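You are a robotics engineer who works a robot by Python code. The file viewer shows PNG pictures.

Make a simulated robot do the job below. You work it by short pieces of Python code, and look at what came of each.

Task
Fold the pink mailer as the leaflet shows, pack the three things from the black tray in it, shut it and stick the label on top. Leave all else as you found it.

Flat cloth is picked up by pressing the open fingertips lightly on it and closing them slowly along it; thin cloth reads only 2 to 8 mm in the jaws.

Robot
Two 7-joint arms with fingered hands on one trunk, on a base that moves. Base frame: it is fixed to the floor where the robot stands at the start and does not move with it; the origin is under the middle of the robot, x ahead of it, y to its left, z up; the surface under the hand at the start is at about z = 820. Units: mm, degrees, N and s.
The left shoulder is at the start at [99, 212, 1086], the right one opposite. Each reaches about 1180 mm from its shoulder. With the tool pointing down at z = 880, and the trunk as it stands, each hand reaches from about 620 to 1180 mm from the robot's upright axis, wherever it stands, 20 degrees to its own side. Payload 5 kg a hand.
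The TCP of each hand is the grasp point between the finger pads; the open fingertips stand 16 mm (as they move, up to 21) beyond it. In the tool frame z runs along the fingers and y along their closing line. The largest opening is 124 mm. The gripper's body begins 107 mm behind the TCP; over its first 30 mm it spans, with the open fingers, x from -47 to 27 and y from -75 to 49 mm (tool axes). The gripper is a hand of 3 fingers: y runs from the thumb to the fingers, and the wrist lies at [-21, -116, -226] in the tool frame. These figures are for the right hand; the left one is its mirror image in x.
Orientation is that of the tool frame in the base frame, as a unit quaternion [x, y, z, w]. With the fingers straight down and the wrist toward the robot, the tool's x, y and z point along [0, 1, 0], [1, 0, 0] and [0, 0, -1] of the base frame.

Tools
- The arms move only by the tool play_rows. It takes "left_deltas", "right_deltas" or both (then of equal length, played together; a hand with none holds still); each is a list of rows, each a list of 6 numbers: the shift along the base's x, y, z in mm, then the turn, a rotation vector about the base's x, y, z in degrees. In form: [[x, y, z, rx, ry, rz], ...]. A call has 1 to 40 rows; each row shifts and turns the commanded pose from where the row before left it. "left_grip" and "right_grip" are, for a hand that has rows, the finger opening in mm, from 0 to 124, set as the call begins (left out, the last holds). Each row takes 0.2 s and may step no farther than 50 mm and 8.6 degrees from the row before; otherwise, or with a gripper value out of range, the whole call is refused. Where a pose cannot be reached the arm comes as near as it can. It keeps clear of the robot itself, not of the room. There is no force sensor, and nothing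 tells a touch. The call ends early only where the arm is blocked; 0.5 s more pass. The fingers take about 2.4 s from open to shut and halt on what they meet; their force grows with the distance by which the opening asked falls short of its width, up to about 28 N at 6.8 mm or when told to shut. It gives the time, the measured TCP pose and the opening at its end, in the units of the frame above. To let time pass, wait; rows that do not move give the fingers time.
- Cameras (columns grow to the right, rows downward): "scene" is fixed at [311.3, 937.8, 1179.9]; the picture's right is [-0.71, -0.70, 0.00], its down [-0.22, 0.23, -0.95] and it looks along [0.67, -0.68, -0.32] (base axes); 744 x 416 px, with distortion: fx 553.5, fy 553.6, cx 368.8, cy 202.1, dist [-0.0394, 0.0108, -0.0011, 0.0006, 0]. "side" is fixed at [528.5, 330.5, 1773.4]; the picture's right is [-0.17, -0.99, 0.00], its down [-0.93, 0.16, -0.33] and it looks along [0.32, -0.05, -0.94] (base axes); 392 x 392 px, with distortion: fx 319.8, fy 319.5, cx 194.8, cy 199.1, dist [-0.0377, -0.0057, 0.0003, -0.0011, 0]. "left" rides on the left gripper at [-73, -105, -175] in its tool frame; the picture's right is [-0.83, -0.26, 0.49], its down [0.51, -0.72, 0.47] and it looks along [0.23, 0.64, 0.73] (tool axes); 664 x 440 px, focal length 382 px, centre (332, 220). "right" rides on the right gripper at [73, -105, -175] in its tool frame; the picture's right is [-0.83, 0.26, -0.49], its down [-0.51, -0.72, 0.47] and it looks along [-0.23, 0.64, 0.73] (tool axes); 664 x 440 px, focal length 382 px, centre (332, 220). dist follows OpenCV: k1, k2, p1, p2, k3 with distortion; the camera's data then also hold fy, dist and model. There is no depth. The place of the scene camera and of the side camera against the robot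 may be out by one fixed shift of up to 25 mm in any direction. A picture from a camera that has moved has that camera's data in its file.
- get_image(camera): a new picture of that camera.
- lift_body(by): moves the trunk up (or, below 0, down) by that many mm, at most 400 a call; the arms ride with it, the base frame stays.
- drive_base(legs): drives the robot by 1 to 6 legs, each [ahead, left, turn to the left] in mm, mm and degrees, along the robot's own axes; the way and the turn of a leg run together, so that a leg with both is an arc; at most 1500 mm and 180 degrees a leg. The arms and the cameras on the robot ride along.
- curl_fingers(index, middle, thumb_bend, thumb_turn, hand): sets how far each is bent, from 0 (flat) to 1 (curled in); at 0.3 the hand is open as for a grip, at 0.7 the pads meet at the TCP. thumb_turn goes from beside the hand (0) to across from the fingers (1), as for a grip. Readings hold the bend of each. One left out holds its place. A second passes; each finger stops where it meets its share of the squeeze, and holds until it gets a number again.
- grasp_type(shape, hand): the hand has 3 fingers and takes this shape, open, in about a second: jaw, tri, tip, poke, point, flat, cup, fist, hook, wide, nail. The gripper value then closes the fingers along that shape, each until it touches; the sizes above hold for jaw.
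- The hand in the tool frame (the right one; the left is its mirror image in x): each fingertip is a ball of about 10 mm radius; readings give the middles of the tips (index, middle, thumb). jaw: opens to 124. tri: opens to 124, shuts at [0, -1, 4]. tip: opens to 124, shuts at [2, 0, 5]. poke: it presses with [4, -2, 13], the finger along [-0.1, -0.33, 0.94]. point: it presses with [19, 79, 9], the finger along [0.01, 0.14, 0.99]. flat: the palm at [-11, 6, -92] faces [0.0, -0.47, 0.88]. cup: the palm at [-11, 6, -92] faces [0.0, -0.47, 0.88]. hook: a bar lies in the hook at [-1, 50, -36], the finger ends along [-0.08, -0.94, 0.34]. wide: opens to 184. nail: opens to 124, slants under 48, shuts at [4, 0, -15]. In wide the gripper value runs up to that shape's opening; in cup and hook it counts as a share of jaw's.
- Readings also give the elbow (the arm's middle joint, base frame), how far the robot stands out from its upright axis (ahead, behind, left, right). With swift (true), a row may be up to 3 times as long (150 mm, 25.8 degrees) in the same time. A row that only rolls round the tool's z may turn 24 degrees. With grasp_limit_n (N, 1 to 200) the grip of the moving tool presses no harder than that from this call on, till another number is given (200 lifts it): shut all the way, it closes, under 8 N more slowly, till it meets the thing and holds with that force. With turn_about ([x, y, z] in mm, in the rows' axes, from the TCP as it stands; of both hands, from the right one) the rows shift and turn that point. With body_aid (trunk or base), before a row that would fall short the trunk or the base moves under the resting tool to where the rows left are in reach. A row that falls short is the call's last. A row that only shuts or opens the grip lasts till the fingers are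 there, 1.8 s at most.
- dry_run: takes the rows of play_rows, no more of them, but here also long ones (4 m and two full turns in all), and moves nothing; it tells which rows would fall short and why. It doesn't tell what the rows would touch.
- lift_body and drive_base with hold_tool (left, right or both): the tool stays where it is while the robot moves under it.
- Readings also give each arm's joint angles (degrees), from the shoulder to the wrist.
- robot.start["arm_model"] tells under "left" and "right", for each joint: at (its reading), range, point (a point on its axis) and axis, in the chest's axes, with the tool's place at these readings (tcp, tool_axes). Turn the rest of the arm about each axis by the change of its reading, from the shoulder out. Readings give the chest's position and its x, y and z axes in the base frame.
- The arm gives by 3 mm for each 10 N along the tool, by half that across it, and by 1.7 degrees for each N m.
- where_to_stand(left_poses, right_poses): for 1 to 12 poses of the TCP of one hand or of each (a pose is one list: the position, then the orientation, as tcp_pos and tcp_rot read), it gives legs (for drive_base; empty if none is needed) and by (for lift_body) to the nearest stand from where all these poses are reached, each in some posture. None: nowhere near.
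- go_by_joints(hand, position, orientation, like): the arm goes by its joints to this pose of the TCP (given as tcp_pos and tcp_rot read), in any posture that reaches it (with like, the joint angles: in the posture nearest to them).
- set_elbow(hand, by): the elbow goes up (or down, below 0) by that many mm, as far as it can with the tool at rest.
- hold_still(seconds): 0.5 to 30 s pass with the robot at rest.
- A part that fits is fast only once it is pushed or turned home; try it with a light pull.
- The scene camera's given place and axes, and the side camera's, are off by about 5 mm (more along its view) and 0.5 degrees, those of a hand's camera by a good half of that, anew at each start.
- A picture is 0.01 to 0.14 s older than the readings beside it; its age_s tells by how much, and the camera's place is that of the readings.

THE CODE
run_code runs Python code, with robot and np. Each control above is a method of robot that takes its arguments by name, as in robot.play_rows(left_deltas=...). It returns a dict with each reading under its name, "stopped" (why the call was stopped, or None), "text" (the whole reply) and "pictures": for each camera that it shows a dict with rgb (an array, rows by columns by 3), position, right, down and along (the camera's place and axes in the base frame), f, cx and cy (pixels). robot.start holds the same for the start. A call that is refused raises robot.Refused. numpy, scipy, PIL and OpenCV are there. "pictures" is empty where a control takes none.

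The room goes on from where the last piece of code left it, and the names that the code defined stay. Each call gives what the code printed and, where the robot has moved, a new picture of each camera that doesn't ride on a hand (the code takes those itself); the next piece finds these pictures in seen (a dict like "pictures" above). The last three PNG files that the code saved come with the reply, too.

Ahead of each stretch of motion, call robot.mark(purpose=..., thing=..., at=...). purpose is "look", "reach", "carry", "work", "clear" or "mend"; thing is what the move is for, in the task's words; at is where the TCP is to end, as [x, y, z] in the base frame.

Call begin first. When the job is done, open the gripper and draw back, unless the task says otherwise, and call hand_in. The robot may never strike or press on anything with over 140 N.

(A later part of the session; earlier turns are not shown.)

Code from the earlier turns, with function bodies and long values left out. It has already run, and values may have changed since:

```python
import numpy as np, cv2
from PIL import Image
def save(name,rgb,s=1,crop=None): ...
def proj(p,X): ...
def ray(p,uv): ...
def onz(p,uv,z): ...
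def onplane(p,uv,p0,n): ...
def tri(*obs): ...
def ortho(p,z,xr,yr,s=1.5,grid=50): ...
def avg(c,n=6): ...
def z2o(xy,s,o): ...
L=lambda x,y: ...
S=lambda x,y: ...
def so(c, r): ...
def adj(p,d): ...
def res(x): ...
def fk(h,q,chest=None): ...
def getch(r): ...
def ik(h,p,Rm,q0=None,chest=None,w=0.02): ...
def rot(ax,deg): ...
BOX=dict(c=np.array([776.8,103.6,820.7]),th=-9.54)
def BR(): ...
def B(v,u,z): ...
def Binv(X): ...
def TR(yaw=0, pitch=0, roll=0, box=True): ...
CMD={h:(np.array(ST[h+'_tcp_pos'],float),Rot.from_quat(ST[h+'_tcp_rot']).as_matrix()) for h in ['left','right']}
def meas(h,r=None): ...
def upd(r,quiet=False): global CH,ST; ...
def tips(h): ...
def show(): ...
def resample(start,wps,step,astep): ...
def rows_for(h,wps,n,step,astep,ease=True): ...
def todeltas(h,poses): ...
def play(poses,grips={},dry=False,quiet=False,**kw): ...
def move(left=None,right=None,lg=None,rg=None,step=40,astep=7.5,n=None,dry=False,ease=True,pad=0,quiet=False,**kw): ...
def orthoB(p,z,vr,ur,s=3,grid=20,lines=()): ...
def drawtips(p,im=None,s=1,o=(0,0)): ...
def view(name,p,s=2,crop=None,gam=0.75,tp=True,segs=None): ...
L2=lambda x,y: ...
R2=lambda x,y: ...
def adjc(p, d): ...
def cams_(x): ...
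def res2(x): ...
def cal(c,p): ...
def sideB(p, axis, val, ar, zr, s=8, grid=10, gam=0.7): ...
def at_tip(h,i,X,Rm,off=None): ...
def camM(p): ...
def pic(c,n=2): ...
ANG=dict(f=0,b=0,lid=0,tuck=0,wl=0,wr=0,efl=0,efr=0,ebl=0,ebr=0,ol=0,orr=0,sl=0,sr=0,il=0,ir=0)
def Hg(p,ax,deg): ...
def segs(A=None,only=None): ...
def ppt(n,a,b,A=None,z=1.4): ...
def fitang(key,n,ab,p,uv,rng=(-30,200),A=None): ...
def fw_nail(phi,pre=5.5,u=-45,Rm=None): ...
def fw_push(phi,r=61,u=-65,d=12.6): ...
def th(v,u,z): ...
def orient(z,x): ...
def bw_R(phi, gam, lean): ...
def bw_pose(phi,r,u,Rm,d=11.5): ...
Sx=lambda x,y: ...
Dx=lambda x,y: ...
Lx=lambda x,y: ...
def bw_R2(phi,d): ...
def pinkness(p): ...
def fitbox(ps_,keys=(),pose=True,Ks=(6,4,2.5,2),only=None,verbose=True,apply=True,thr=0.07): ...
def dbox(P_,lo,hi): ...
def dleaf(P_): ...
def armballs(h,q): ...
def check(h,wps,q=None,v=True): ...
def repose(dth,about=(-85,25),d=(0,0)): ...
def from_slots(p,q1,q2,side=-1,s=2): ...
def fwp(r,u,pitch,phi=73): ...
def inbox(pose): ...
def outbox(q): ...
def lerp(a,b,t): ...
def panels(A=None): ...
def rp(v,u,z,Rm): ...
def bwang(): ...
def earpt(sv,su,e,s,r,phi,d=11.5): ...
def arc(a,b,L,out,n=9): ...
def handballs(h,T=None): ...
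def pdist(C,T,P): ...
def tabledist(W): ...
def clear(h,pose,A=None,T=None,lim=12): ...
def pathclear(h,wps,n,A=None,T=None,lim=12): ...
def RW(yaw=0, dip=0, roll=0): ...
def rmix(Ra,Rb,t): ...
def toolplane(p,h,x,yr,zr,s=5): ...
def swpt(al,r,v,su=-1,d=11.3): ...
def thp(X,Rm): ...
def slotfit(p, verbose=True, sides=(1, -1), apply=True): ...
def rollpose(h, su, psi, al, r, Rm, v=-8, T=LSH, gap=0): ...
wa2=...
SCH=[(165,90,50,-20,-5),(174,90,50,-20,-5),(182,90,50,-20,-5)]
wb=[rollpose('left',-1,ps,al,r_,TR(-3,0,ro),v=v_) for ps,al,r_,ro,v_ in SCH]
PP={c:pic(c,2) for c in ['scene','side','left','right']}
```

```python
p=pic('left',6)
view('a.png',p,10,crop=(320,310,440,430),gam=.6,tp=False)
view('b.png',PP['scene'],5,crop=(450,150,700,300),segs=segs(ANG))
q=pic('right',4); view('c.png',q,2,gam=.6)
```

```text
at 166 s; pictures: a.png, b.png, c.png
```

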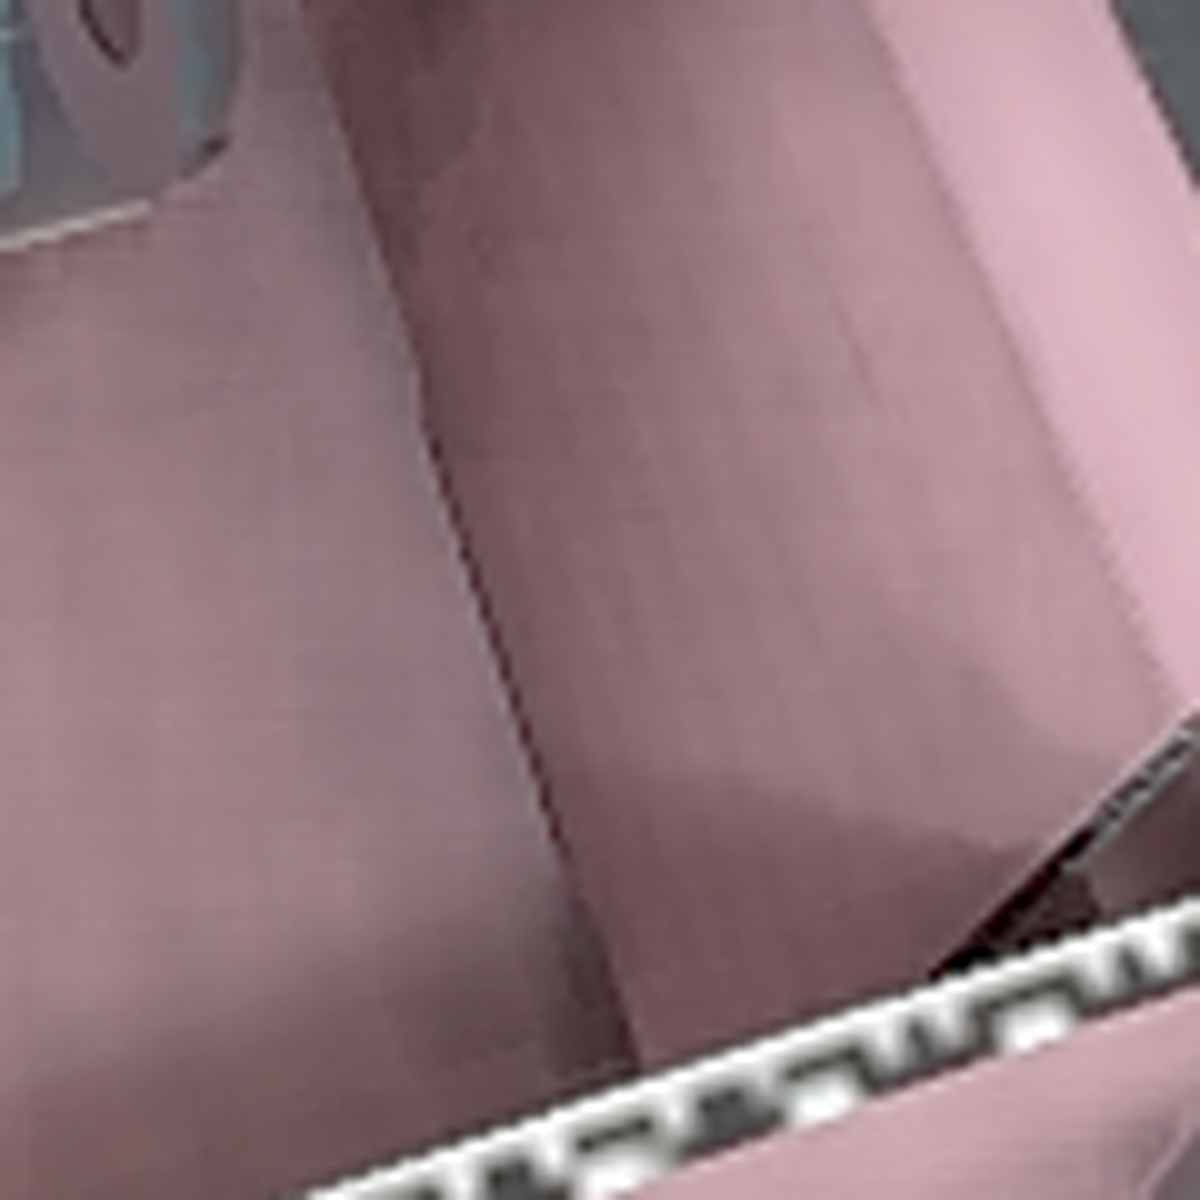

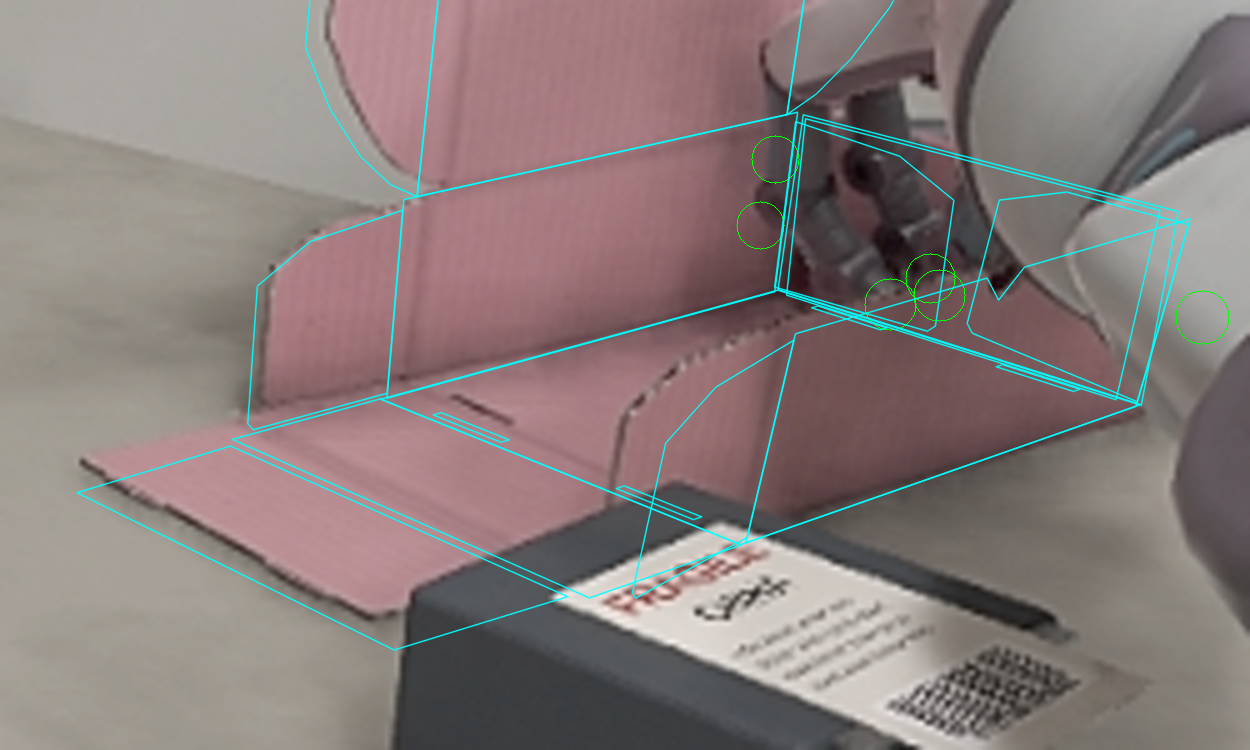

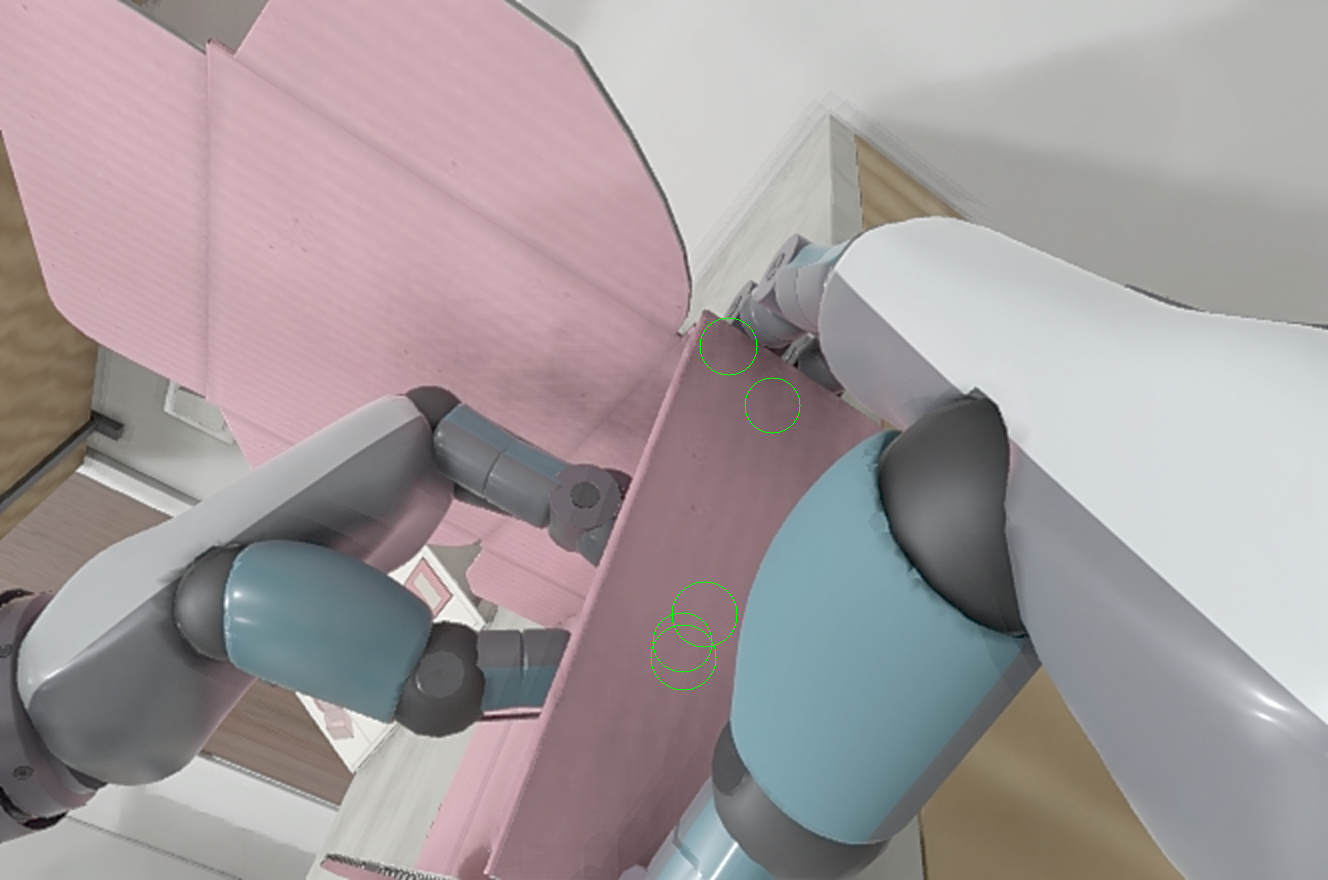

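```python
for nm,uv,z in [('tab a',(320+430/10,310+440/10),1.5),('tab b',(320+570/10,310+860/10),1.5)]:
    print(nm,Binv(onz(p,np.array(uv)-.45,820+z)).round(1))
for nm,uv in [('flap top front',(260+722/4,150+928/4)),('strip in front',(260+782/4,150+905/4)),('wall top front',(260+828/4,150+940/4)),('ear top',(260+738/4,150+930/4)),('front wall corner',(260+790/4,150+1000/4))]:
    print(nm,[Binv(onz(p,np.array(uv)-.4,820+z)).round(1) for z in (74,78)])
view('a.png',p,14,crop=(410,350,490,425),gam=.6,tp=False)
Image.fromarray(np.vstack([sideB(p,'v',-74,(-140,-80),(40,90),s=14),sideB(p,'v',-78,(-140,-80),(40,90),s=14)])).save('b.png')
print(Binv(p['position']))
```

```text
tab a [-31.  -96.6   1.5]
tab b [-55.4 -95.3   1.5]
flap top front [array([ -78.8, -118.4,   74. ]), array([ -79.7, -117.8,   78. ])]
strip in front [array([ -78.9, -124.4,   74. ]), array([ -79.9, -123.6,   78. ])]
wall top front [array([ -83.1, -126.6,   74. ]), array([ -84. , -125.7,   78. ])]
ear top [array([ -79.5, -119.7,   74. ]), array([ -80.4, -119. ,   78. ])]
front wall corner [array([ -86.4, -121. ,   74. ]), array([ -87.1, -120.2,   78. ])]
[-115.41  -93.57  225.71]
at 166 s; pictures: a.png, b.png
```

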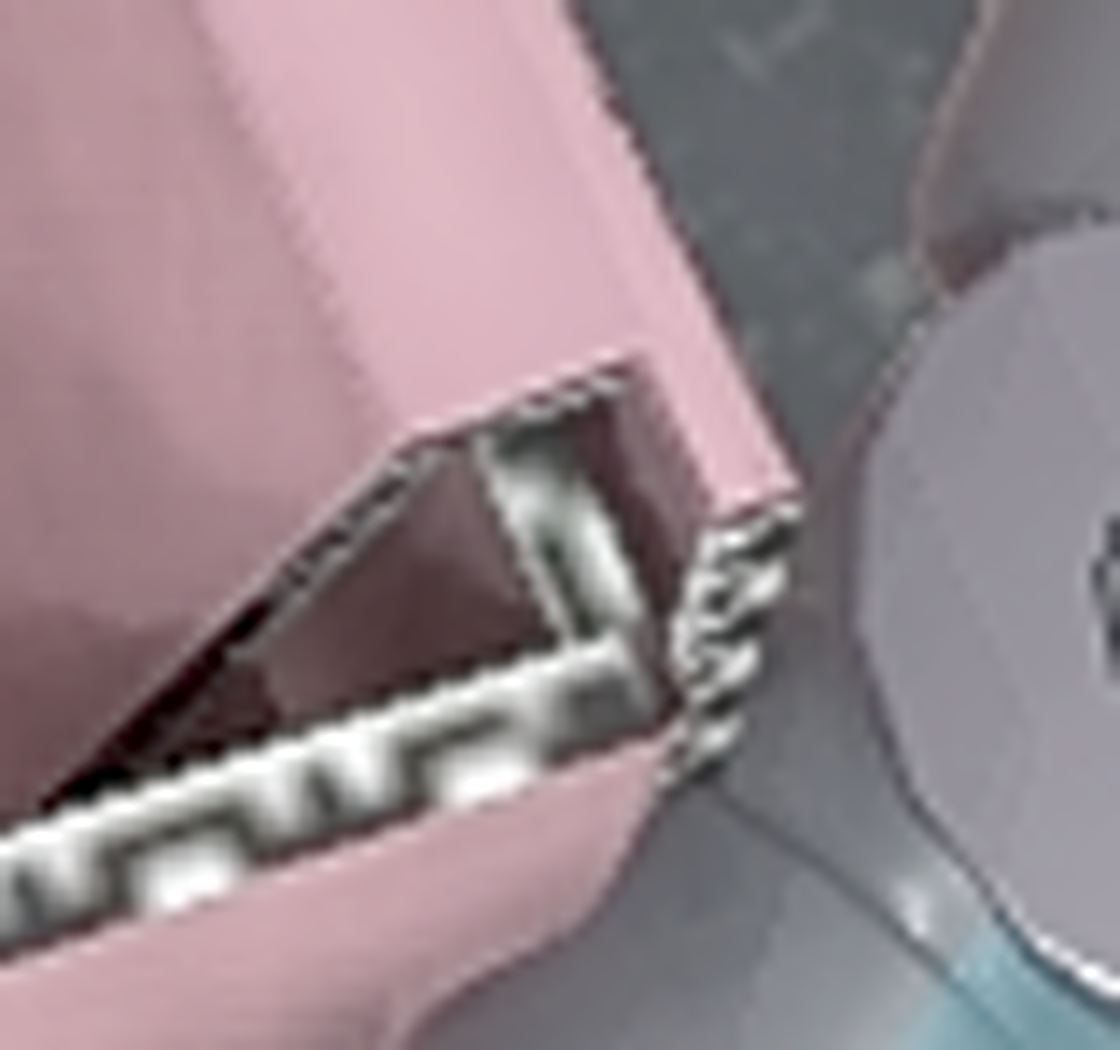

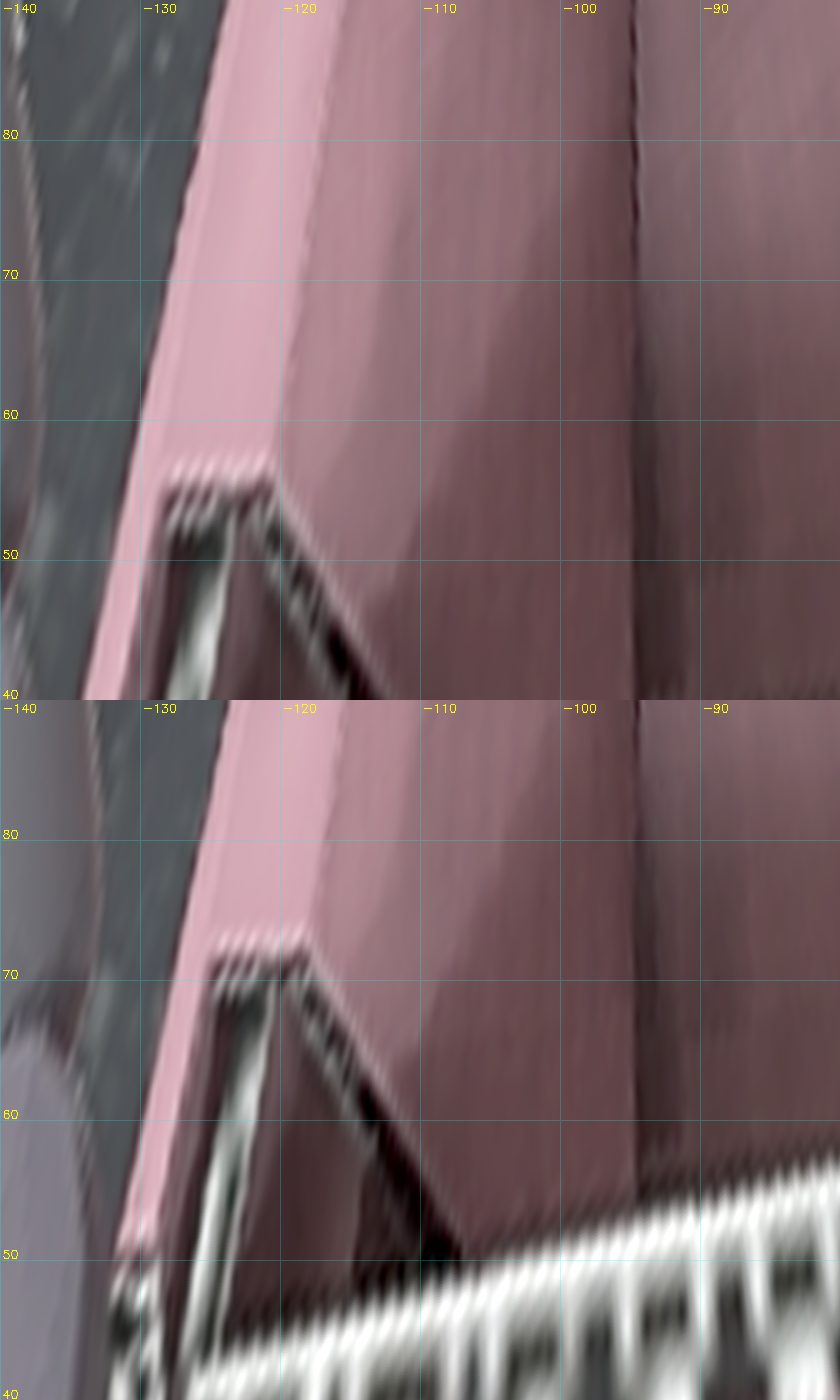

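```python
robot.mark(purpose='mend',thing='pink mailer: right inner flap, push lower',at=B(-7,-66,22).tolist())
r=move(left=[(B(-5,-78,35),TR(-3,0,-18)),(B(-6,-68,31),TR(-3,0,-14)),(B(-7,-67,22.5),TR(-3,0,-10))],n=5,pad=1)
PP={c:pic(c,3) for c in ['scene','side','left','right']}
ANG.update(sr=88,ir=70)
p=PP['left']
view('a.png',p,3,crop=(230,60,664,440),segs=segs(ANG))
view('b.png',PP['scene'],5,crop=(450,150,700,300),segs=segs(ANG))
Image.fromarray(orthoB(p,1.6,(-100,100),(-140,140),s=4)).save('c.png')
```

```text
t 167.6
left box [ -6.7 -66.5  23.2] err [0.3 0.5 0.7] [-0.3 -0.3 -0. ] w 0.2 tips [[-2.1, -76.8, 20.1], [-1.4, -52.1, 17.5], [-12.4, -66.3, 19.6]] elb [374.3, 397.8, 1005.9] q [66.0, 26.0, -67.0, 108.0, 27.0, -71.0, 59.0]
right box [  -6.1 -105.9   50. ] err [ 3.1 -2.   0.5] [-0.  -0.1  0.1] w 166.3 tips [[85.0, -112.6, 58.2], [81.5, -103.8, 32.1], [-95.0, -116.2, 42.0]] elb [62.9, -456.8, 896.1] q [17.0, 32.0, -15.0, 101.0, 121.0, -23.0, -1.0]
at 168 s; pictures: scene, side, a.png, b.png, c.png
```

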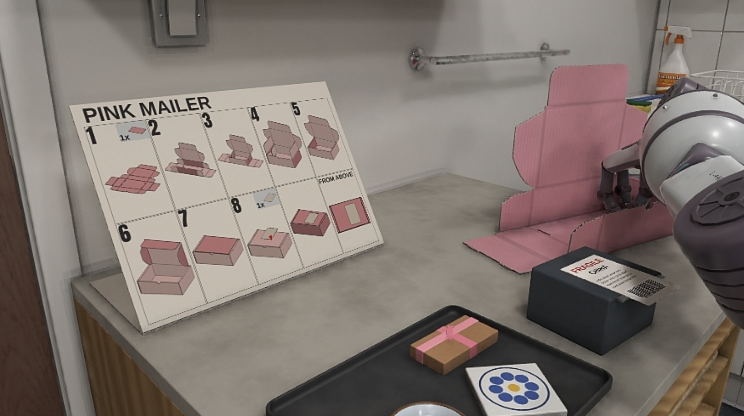

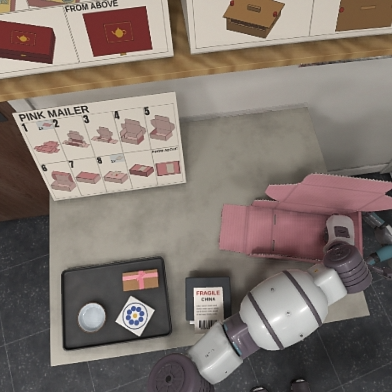

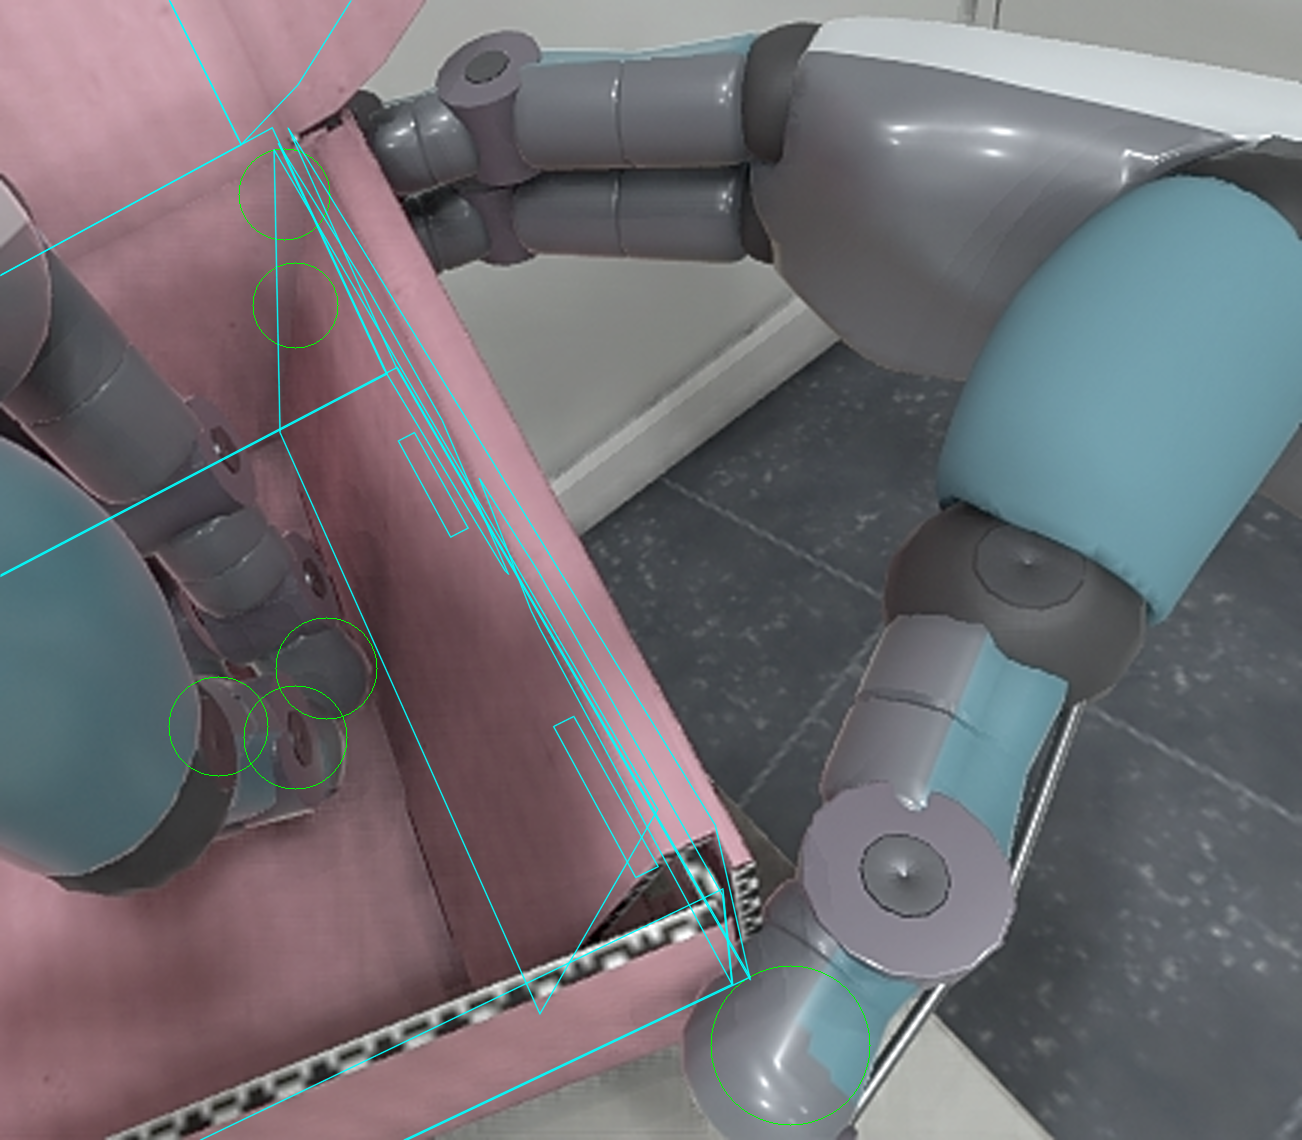

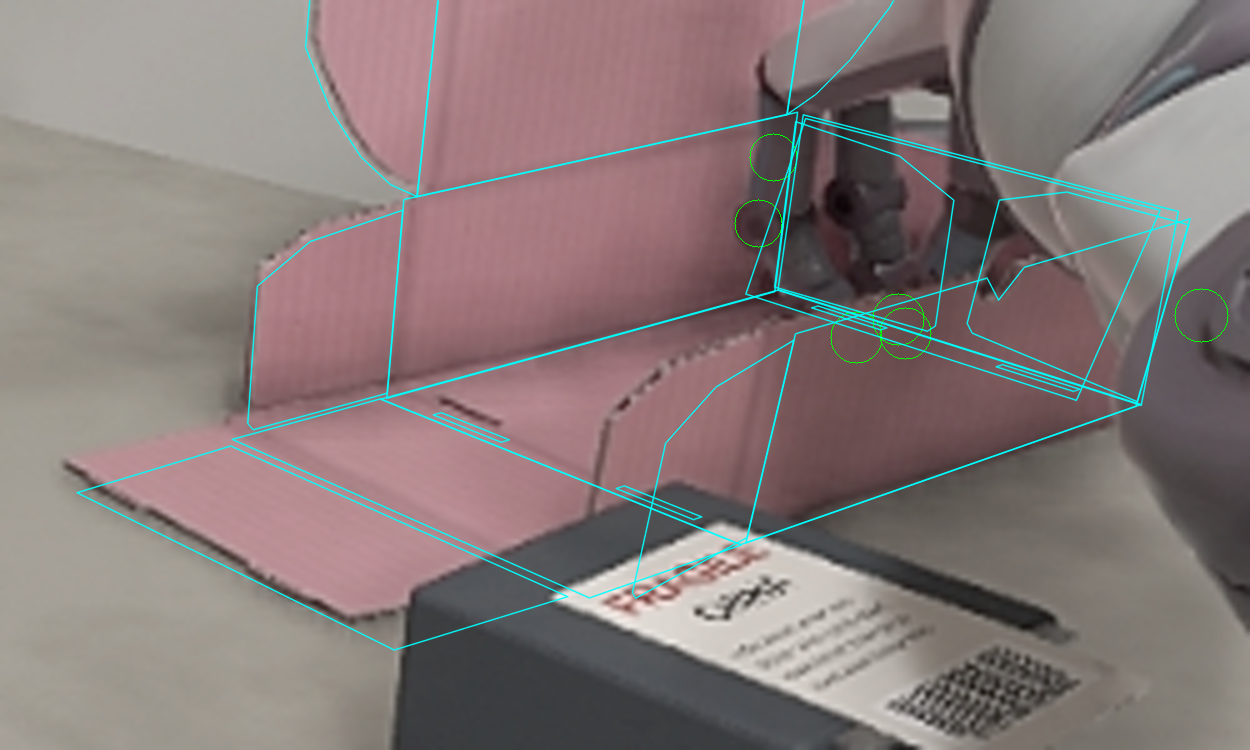

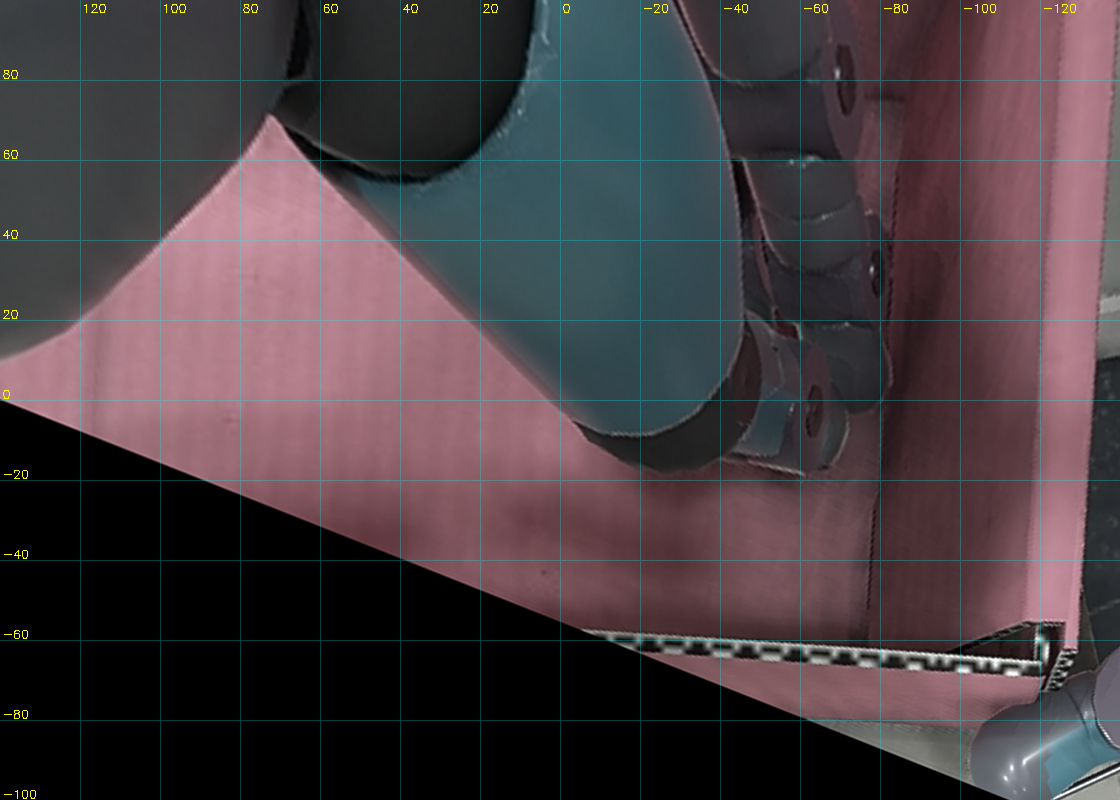

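```python
repose(-3.3,about=(0,-119),d=(-1.5,-1.0)); show()
def rig(pose,d=(0,0,0),ax=None,deg=0,about=(0,0,0)):
    p_,R_=pose
    if deg:
        Q=BR()@rot(ax,deg)@BR().T; a=B(*about); p_=a+Q@(p_-a); R_=Q@R_
    return (p_+BR()@np.array(d,float),R_)
r0=CMD['right']; l0=CMD['left']
wr=[rig(r0,(0,10,0.5),[1,0,0],-1.5,(0,-119,0)),rig(r0,(0,20,0.5),[1,0,0],-2,(0,-119,0)),rig(r0,(0,31,0.5),[1,0,0],-2,(0,-119,0))]
wl=[rig(l0,(0,0,-1)),rig(l0,(0,0,2.5)),rig(l0,(0,0,6))]
robot.mark(purpose='work',thing='pink mailer: snap the right tabs into their slots',at=wl[-1][0].tolist())
r=move(left=wl,right=wr,n=8,pad=1)
BOX['c']=B(0,27,0); show()
PP={c:pic(c,3) for c in ['scene','side','left','right']}
ANG.update(sr=90,ir=90)
p=PP['left']
view('a.png',p,3,crop=(230,60,664,440),segs=segs(ANG))
view('b.png',PP['scene'],5,crop=(450,150,700,300),segs=segs(ANG))
Image.fromarray(orthoB(p,1.6,(-100,100),(-140,140),s=4)).save('c.png')
```

```text
t 167.6
left box [ -8.2 -65.9  23.2] err [0.3 0.5 0.7] [-0.3 -0.3 -0. ] w 0.2 tips [[-3.0, -75.9, 20.1], [-3.7, -51.3, 17.5], [-14.0, -66.1, 19.6]] elb [374.3, 397.8, 1005.9] q [66.0, 26.0, -67.0, 108.0, 27.0, -71.0, 59.0]
right box [  -5.3 -105.2   50. ] err [ 3.2 -1.8  0.5] [-0.  -0.1  0.1] w 166.3 tips [[86.0, -106.8, 58.2], [82.0, -98.1, 32.1], [-93.5, -120.7, 42.0]] elb [62.9, -456.8, 896.1] q [17.0, 32.0, -15.0, 101.0, 121.0, -23.0, -1.0]
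t 169.7
left box [ -7.3 -62.6  27.9] err [ 1.2  3.9 -0.6] [ 0.1 -0.4  0.3] w 0.2 tips [[-2.1, -72.5, 24.7], [-2.9, -47.9, 22.3], [-12.5, -62.2, 26.1]] elb [375.5, 397.9, 1006.8] q [66.0, 27.0, -67.0, 108.0, 27.0, -72.0, 59.0]
right box [ -4.2 -75.6  49.7] err [ 4.3 -4.9  0.3] [-0.2 -0.1 -0.1] w 167.3 tips [[89.0, -77.7, 57.2], [82.7, -70.3, 31.8], [-92.4, -91.0, 42.3]] elb [83.9, -464.7, 899.6] q [20.0, 34.0, -21.0, 102.0, 117.0, -18.0, 3.0]
t 169.7
left box [ -7.3 -89.6  27.9] err [ 1.2  3.9 -0.6] [ 0.1 -0.4  0.3] w 0.2 tips [[-2.1, -99.5, 24.7], [-2.9, -74.9, 22.3], [-12.5, -89.2, 26.1]] elb [375.5, 397.9, 1006.8] q [66.0, 27.0, -67.0, 108.0, 27.0, -72.0, 59.0]
right box [  -4.2 -102.6   49.7] err [ 4.3 -4.9  0.3] [-0.2 -0.1 -0.1] w 167.3 tips [[89.0, -104.7, 57.2], [82.7, -97.3, 31.8], [-92.4, -118.0, 42.3]] elb [83.9, -464.7, 899.6] q [20.0, 34.0, -21.0, 102.0, 117.0, -18.0, 3.0]
at 170 s; pictures: scene, side, a.png, b.png, c.png
```

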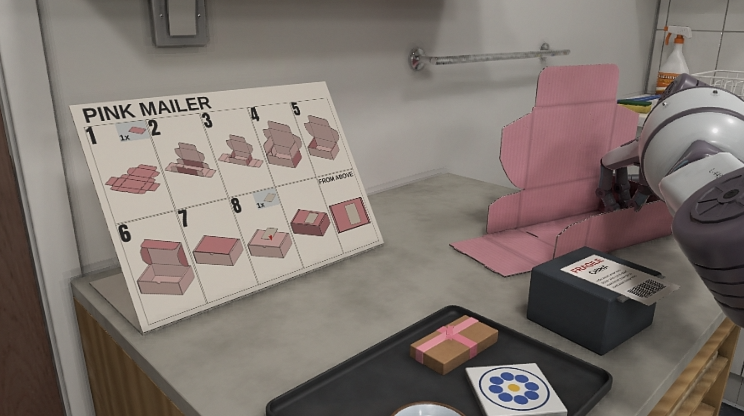

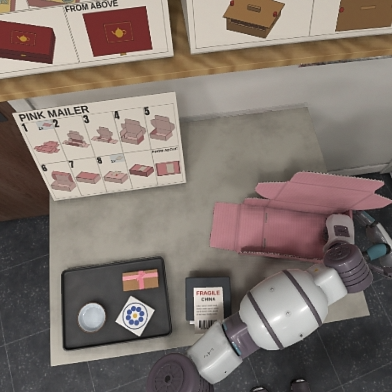

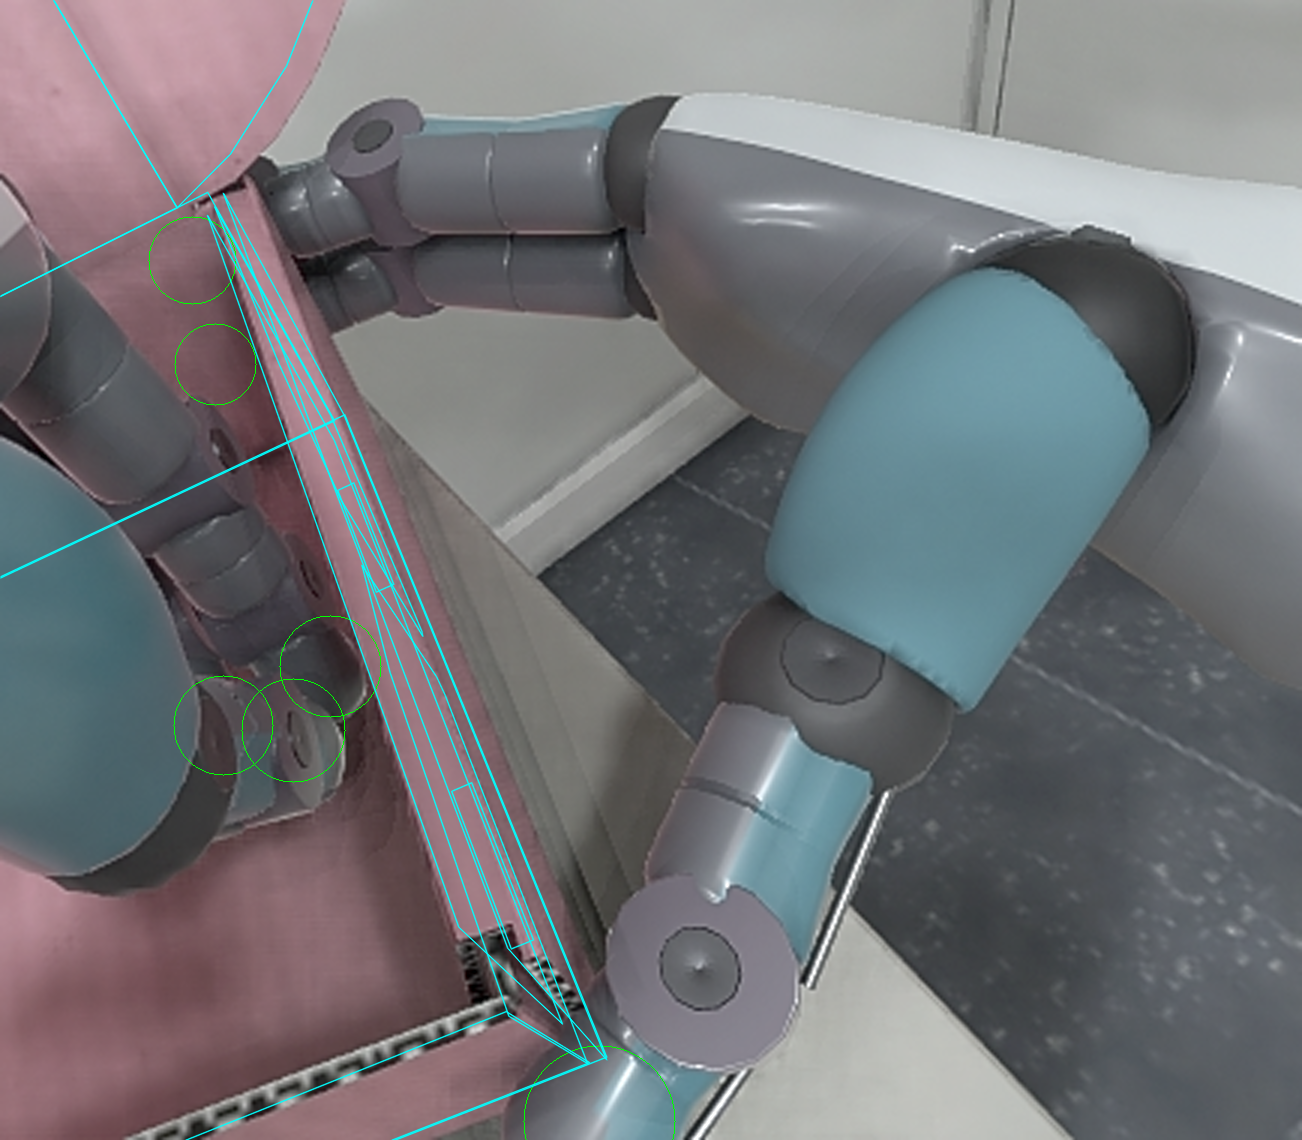

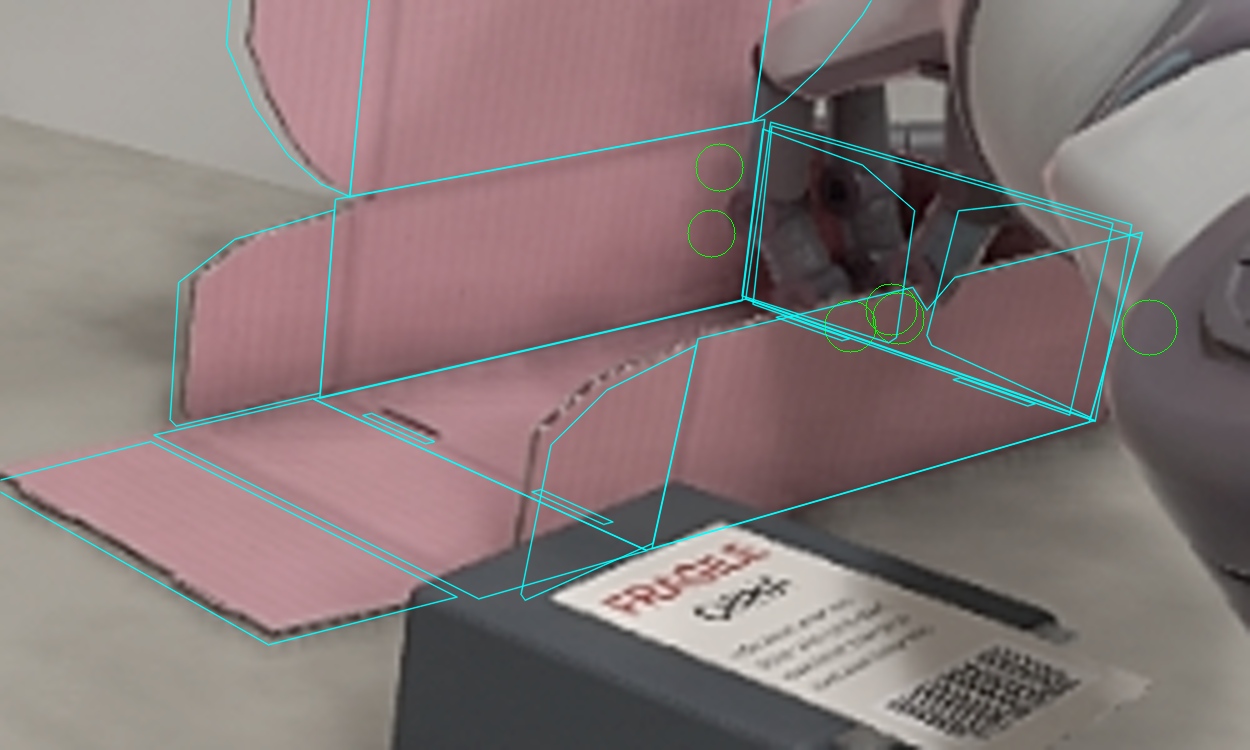

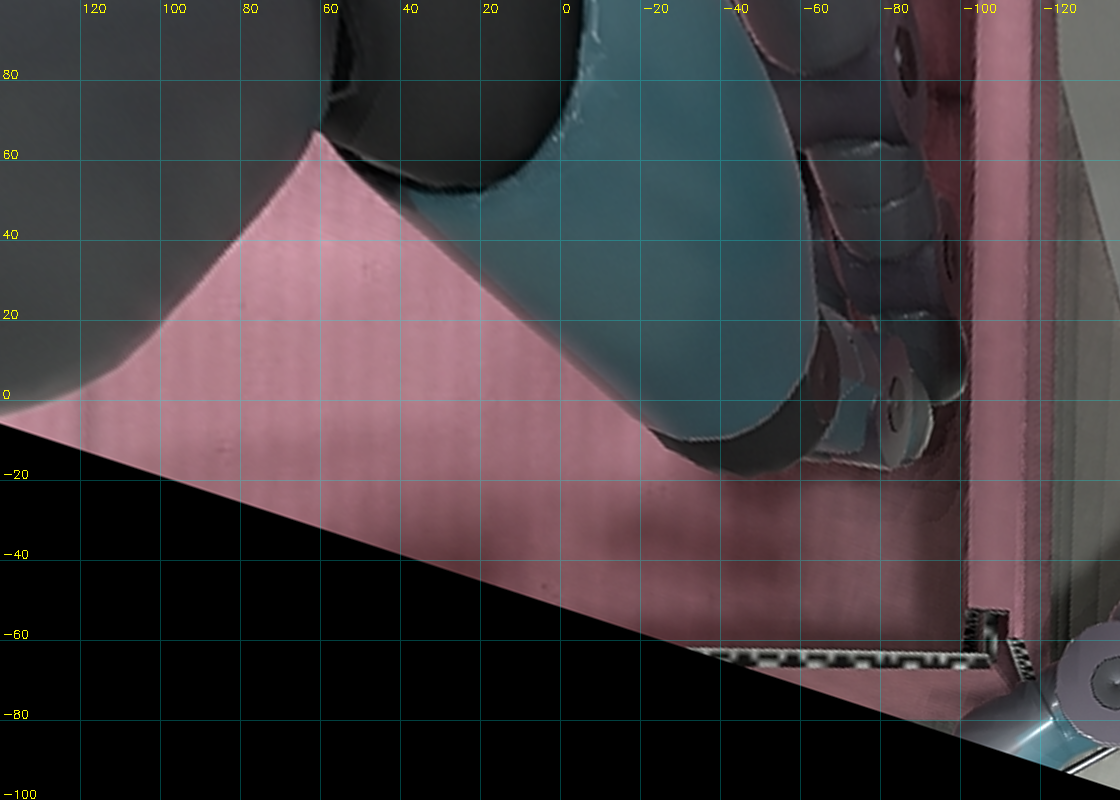

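```python
r0=CMD['right']; l0=CMD['left']
r=move(left=[rig(l0,(0,-2,1.5))],right=[rig(r0,(0,7,0))],n=4,pad=1)
BOX['c']=B(0,5,0); show()
PP={c:pic(c,3) for c in ['scene','side','left','right']}
p=PP['left']
view('a.png',p,5,crop=(300,230,500,440),gam=.55)
view('b.png',PP['scene'],5,crop=(430,150,700,300),segs=segs(ANG))
Image.fromarray(orthoB(p,1.6,(-100,100),(-140,-40),s=6,grid=10)).save('c.png')
```

```text
t 170.8
left box [ -8.5 -90.5  28.8] err [ 0.   5.  -1.2] [ 0.2 -0.4  0.2] w 0.2 tips [[-3.3, -100.5, 25.6], [-4.1, -75.8, 23.2], [-13.7, -90.2, 27.0]] elb [377.1, 394.3, 1005.6] q [66.0, 26.0, -67.0, 108.0, 27.0, -72.0, 59.0]
right box [ -3.3 -95.   51.4] err [ 5.2 -4.3  2. ] [ 0.  -0.1 -0.2] w 167.4 tips [[89.8, -96.5, 60.1], [83.6, -89.6, 33.4], [-92.6, -109.7, 44.2]] elb [86.0, -464.5, 901.6] q [21.0, 33.0, -22.0, 102.0, 116.0, -17.0, 4.0]
t 170.8
left box [ -8.5 -95.5  28.8] err [ 0.   5.  -1.2] [ 0.2 -0.4  0.2] w 0.2 tips [[-3.3, -105.5, 25.6], [-4.1, -80.8, 23.2], [-13.7, -95.2, 27.0]] elb [377.1, 394.3, 1005.6] q [66.0, 26.0, -67.0, 108.0, 27.0, -72.0, 59.0]
right box [  -3.3 -100.    51.4] err [ 5.2 -4.3  2. ] [ 0.  -0.1 -0.2] w 167.4 tips [[89.8, -101.5, 60.1], [83.6, -94.6, 33.4], [-92.6, -114.7, 44.2]] elb [86.0, -464.5, 901.6] q [21.0, 33.0, -22.0, 102.0, 116.0, -17.0, 4.0]
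at 171 s; pictures: scene, side, a.png, b.png, c.png
```

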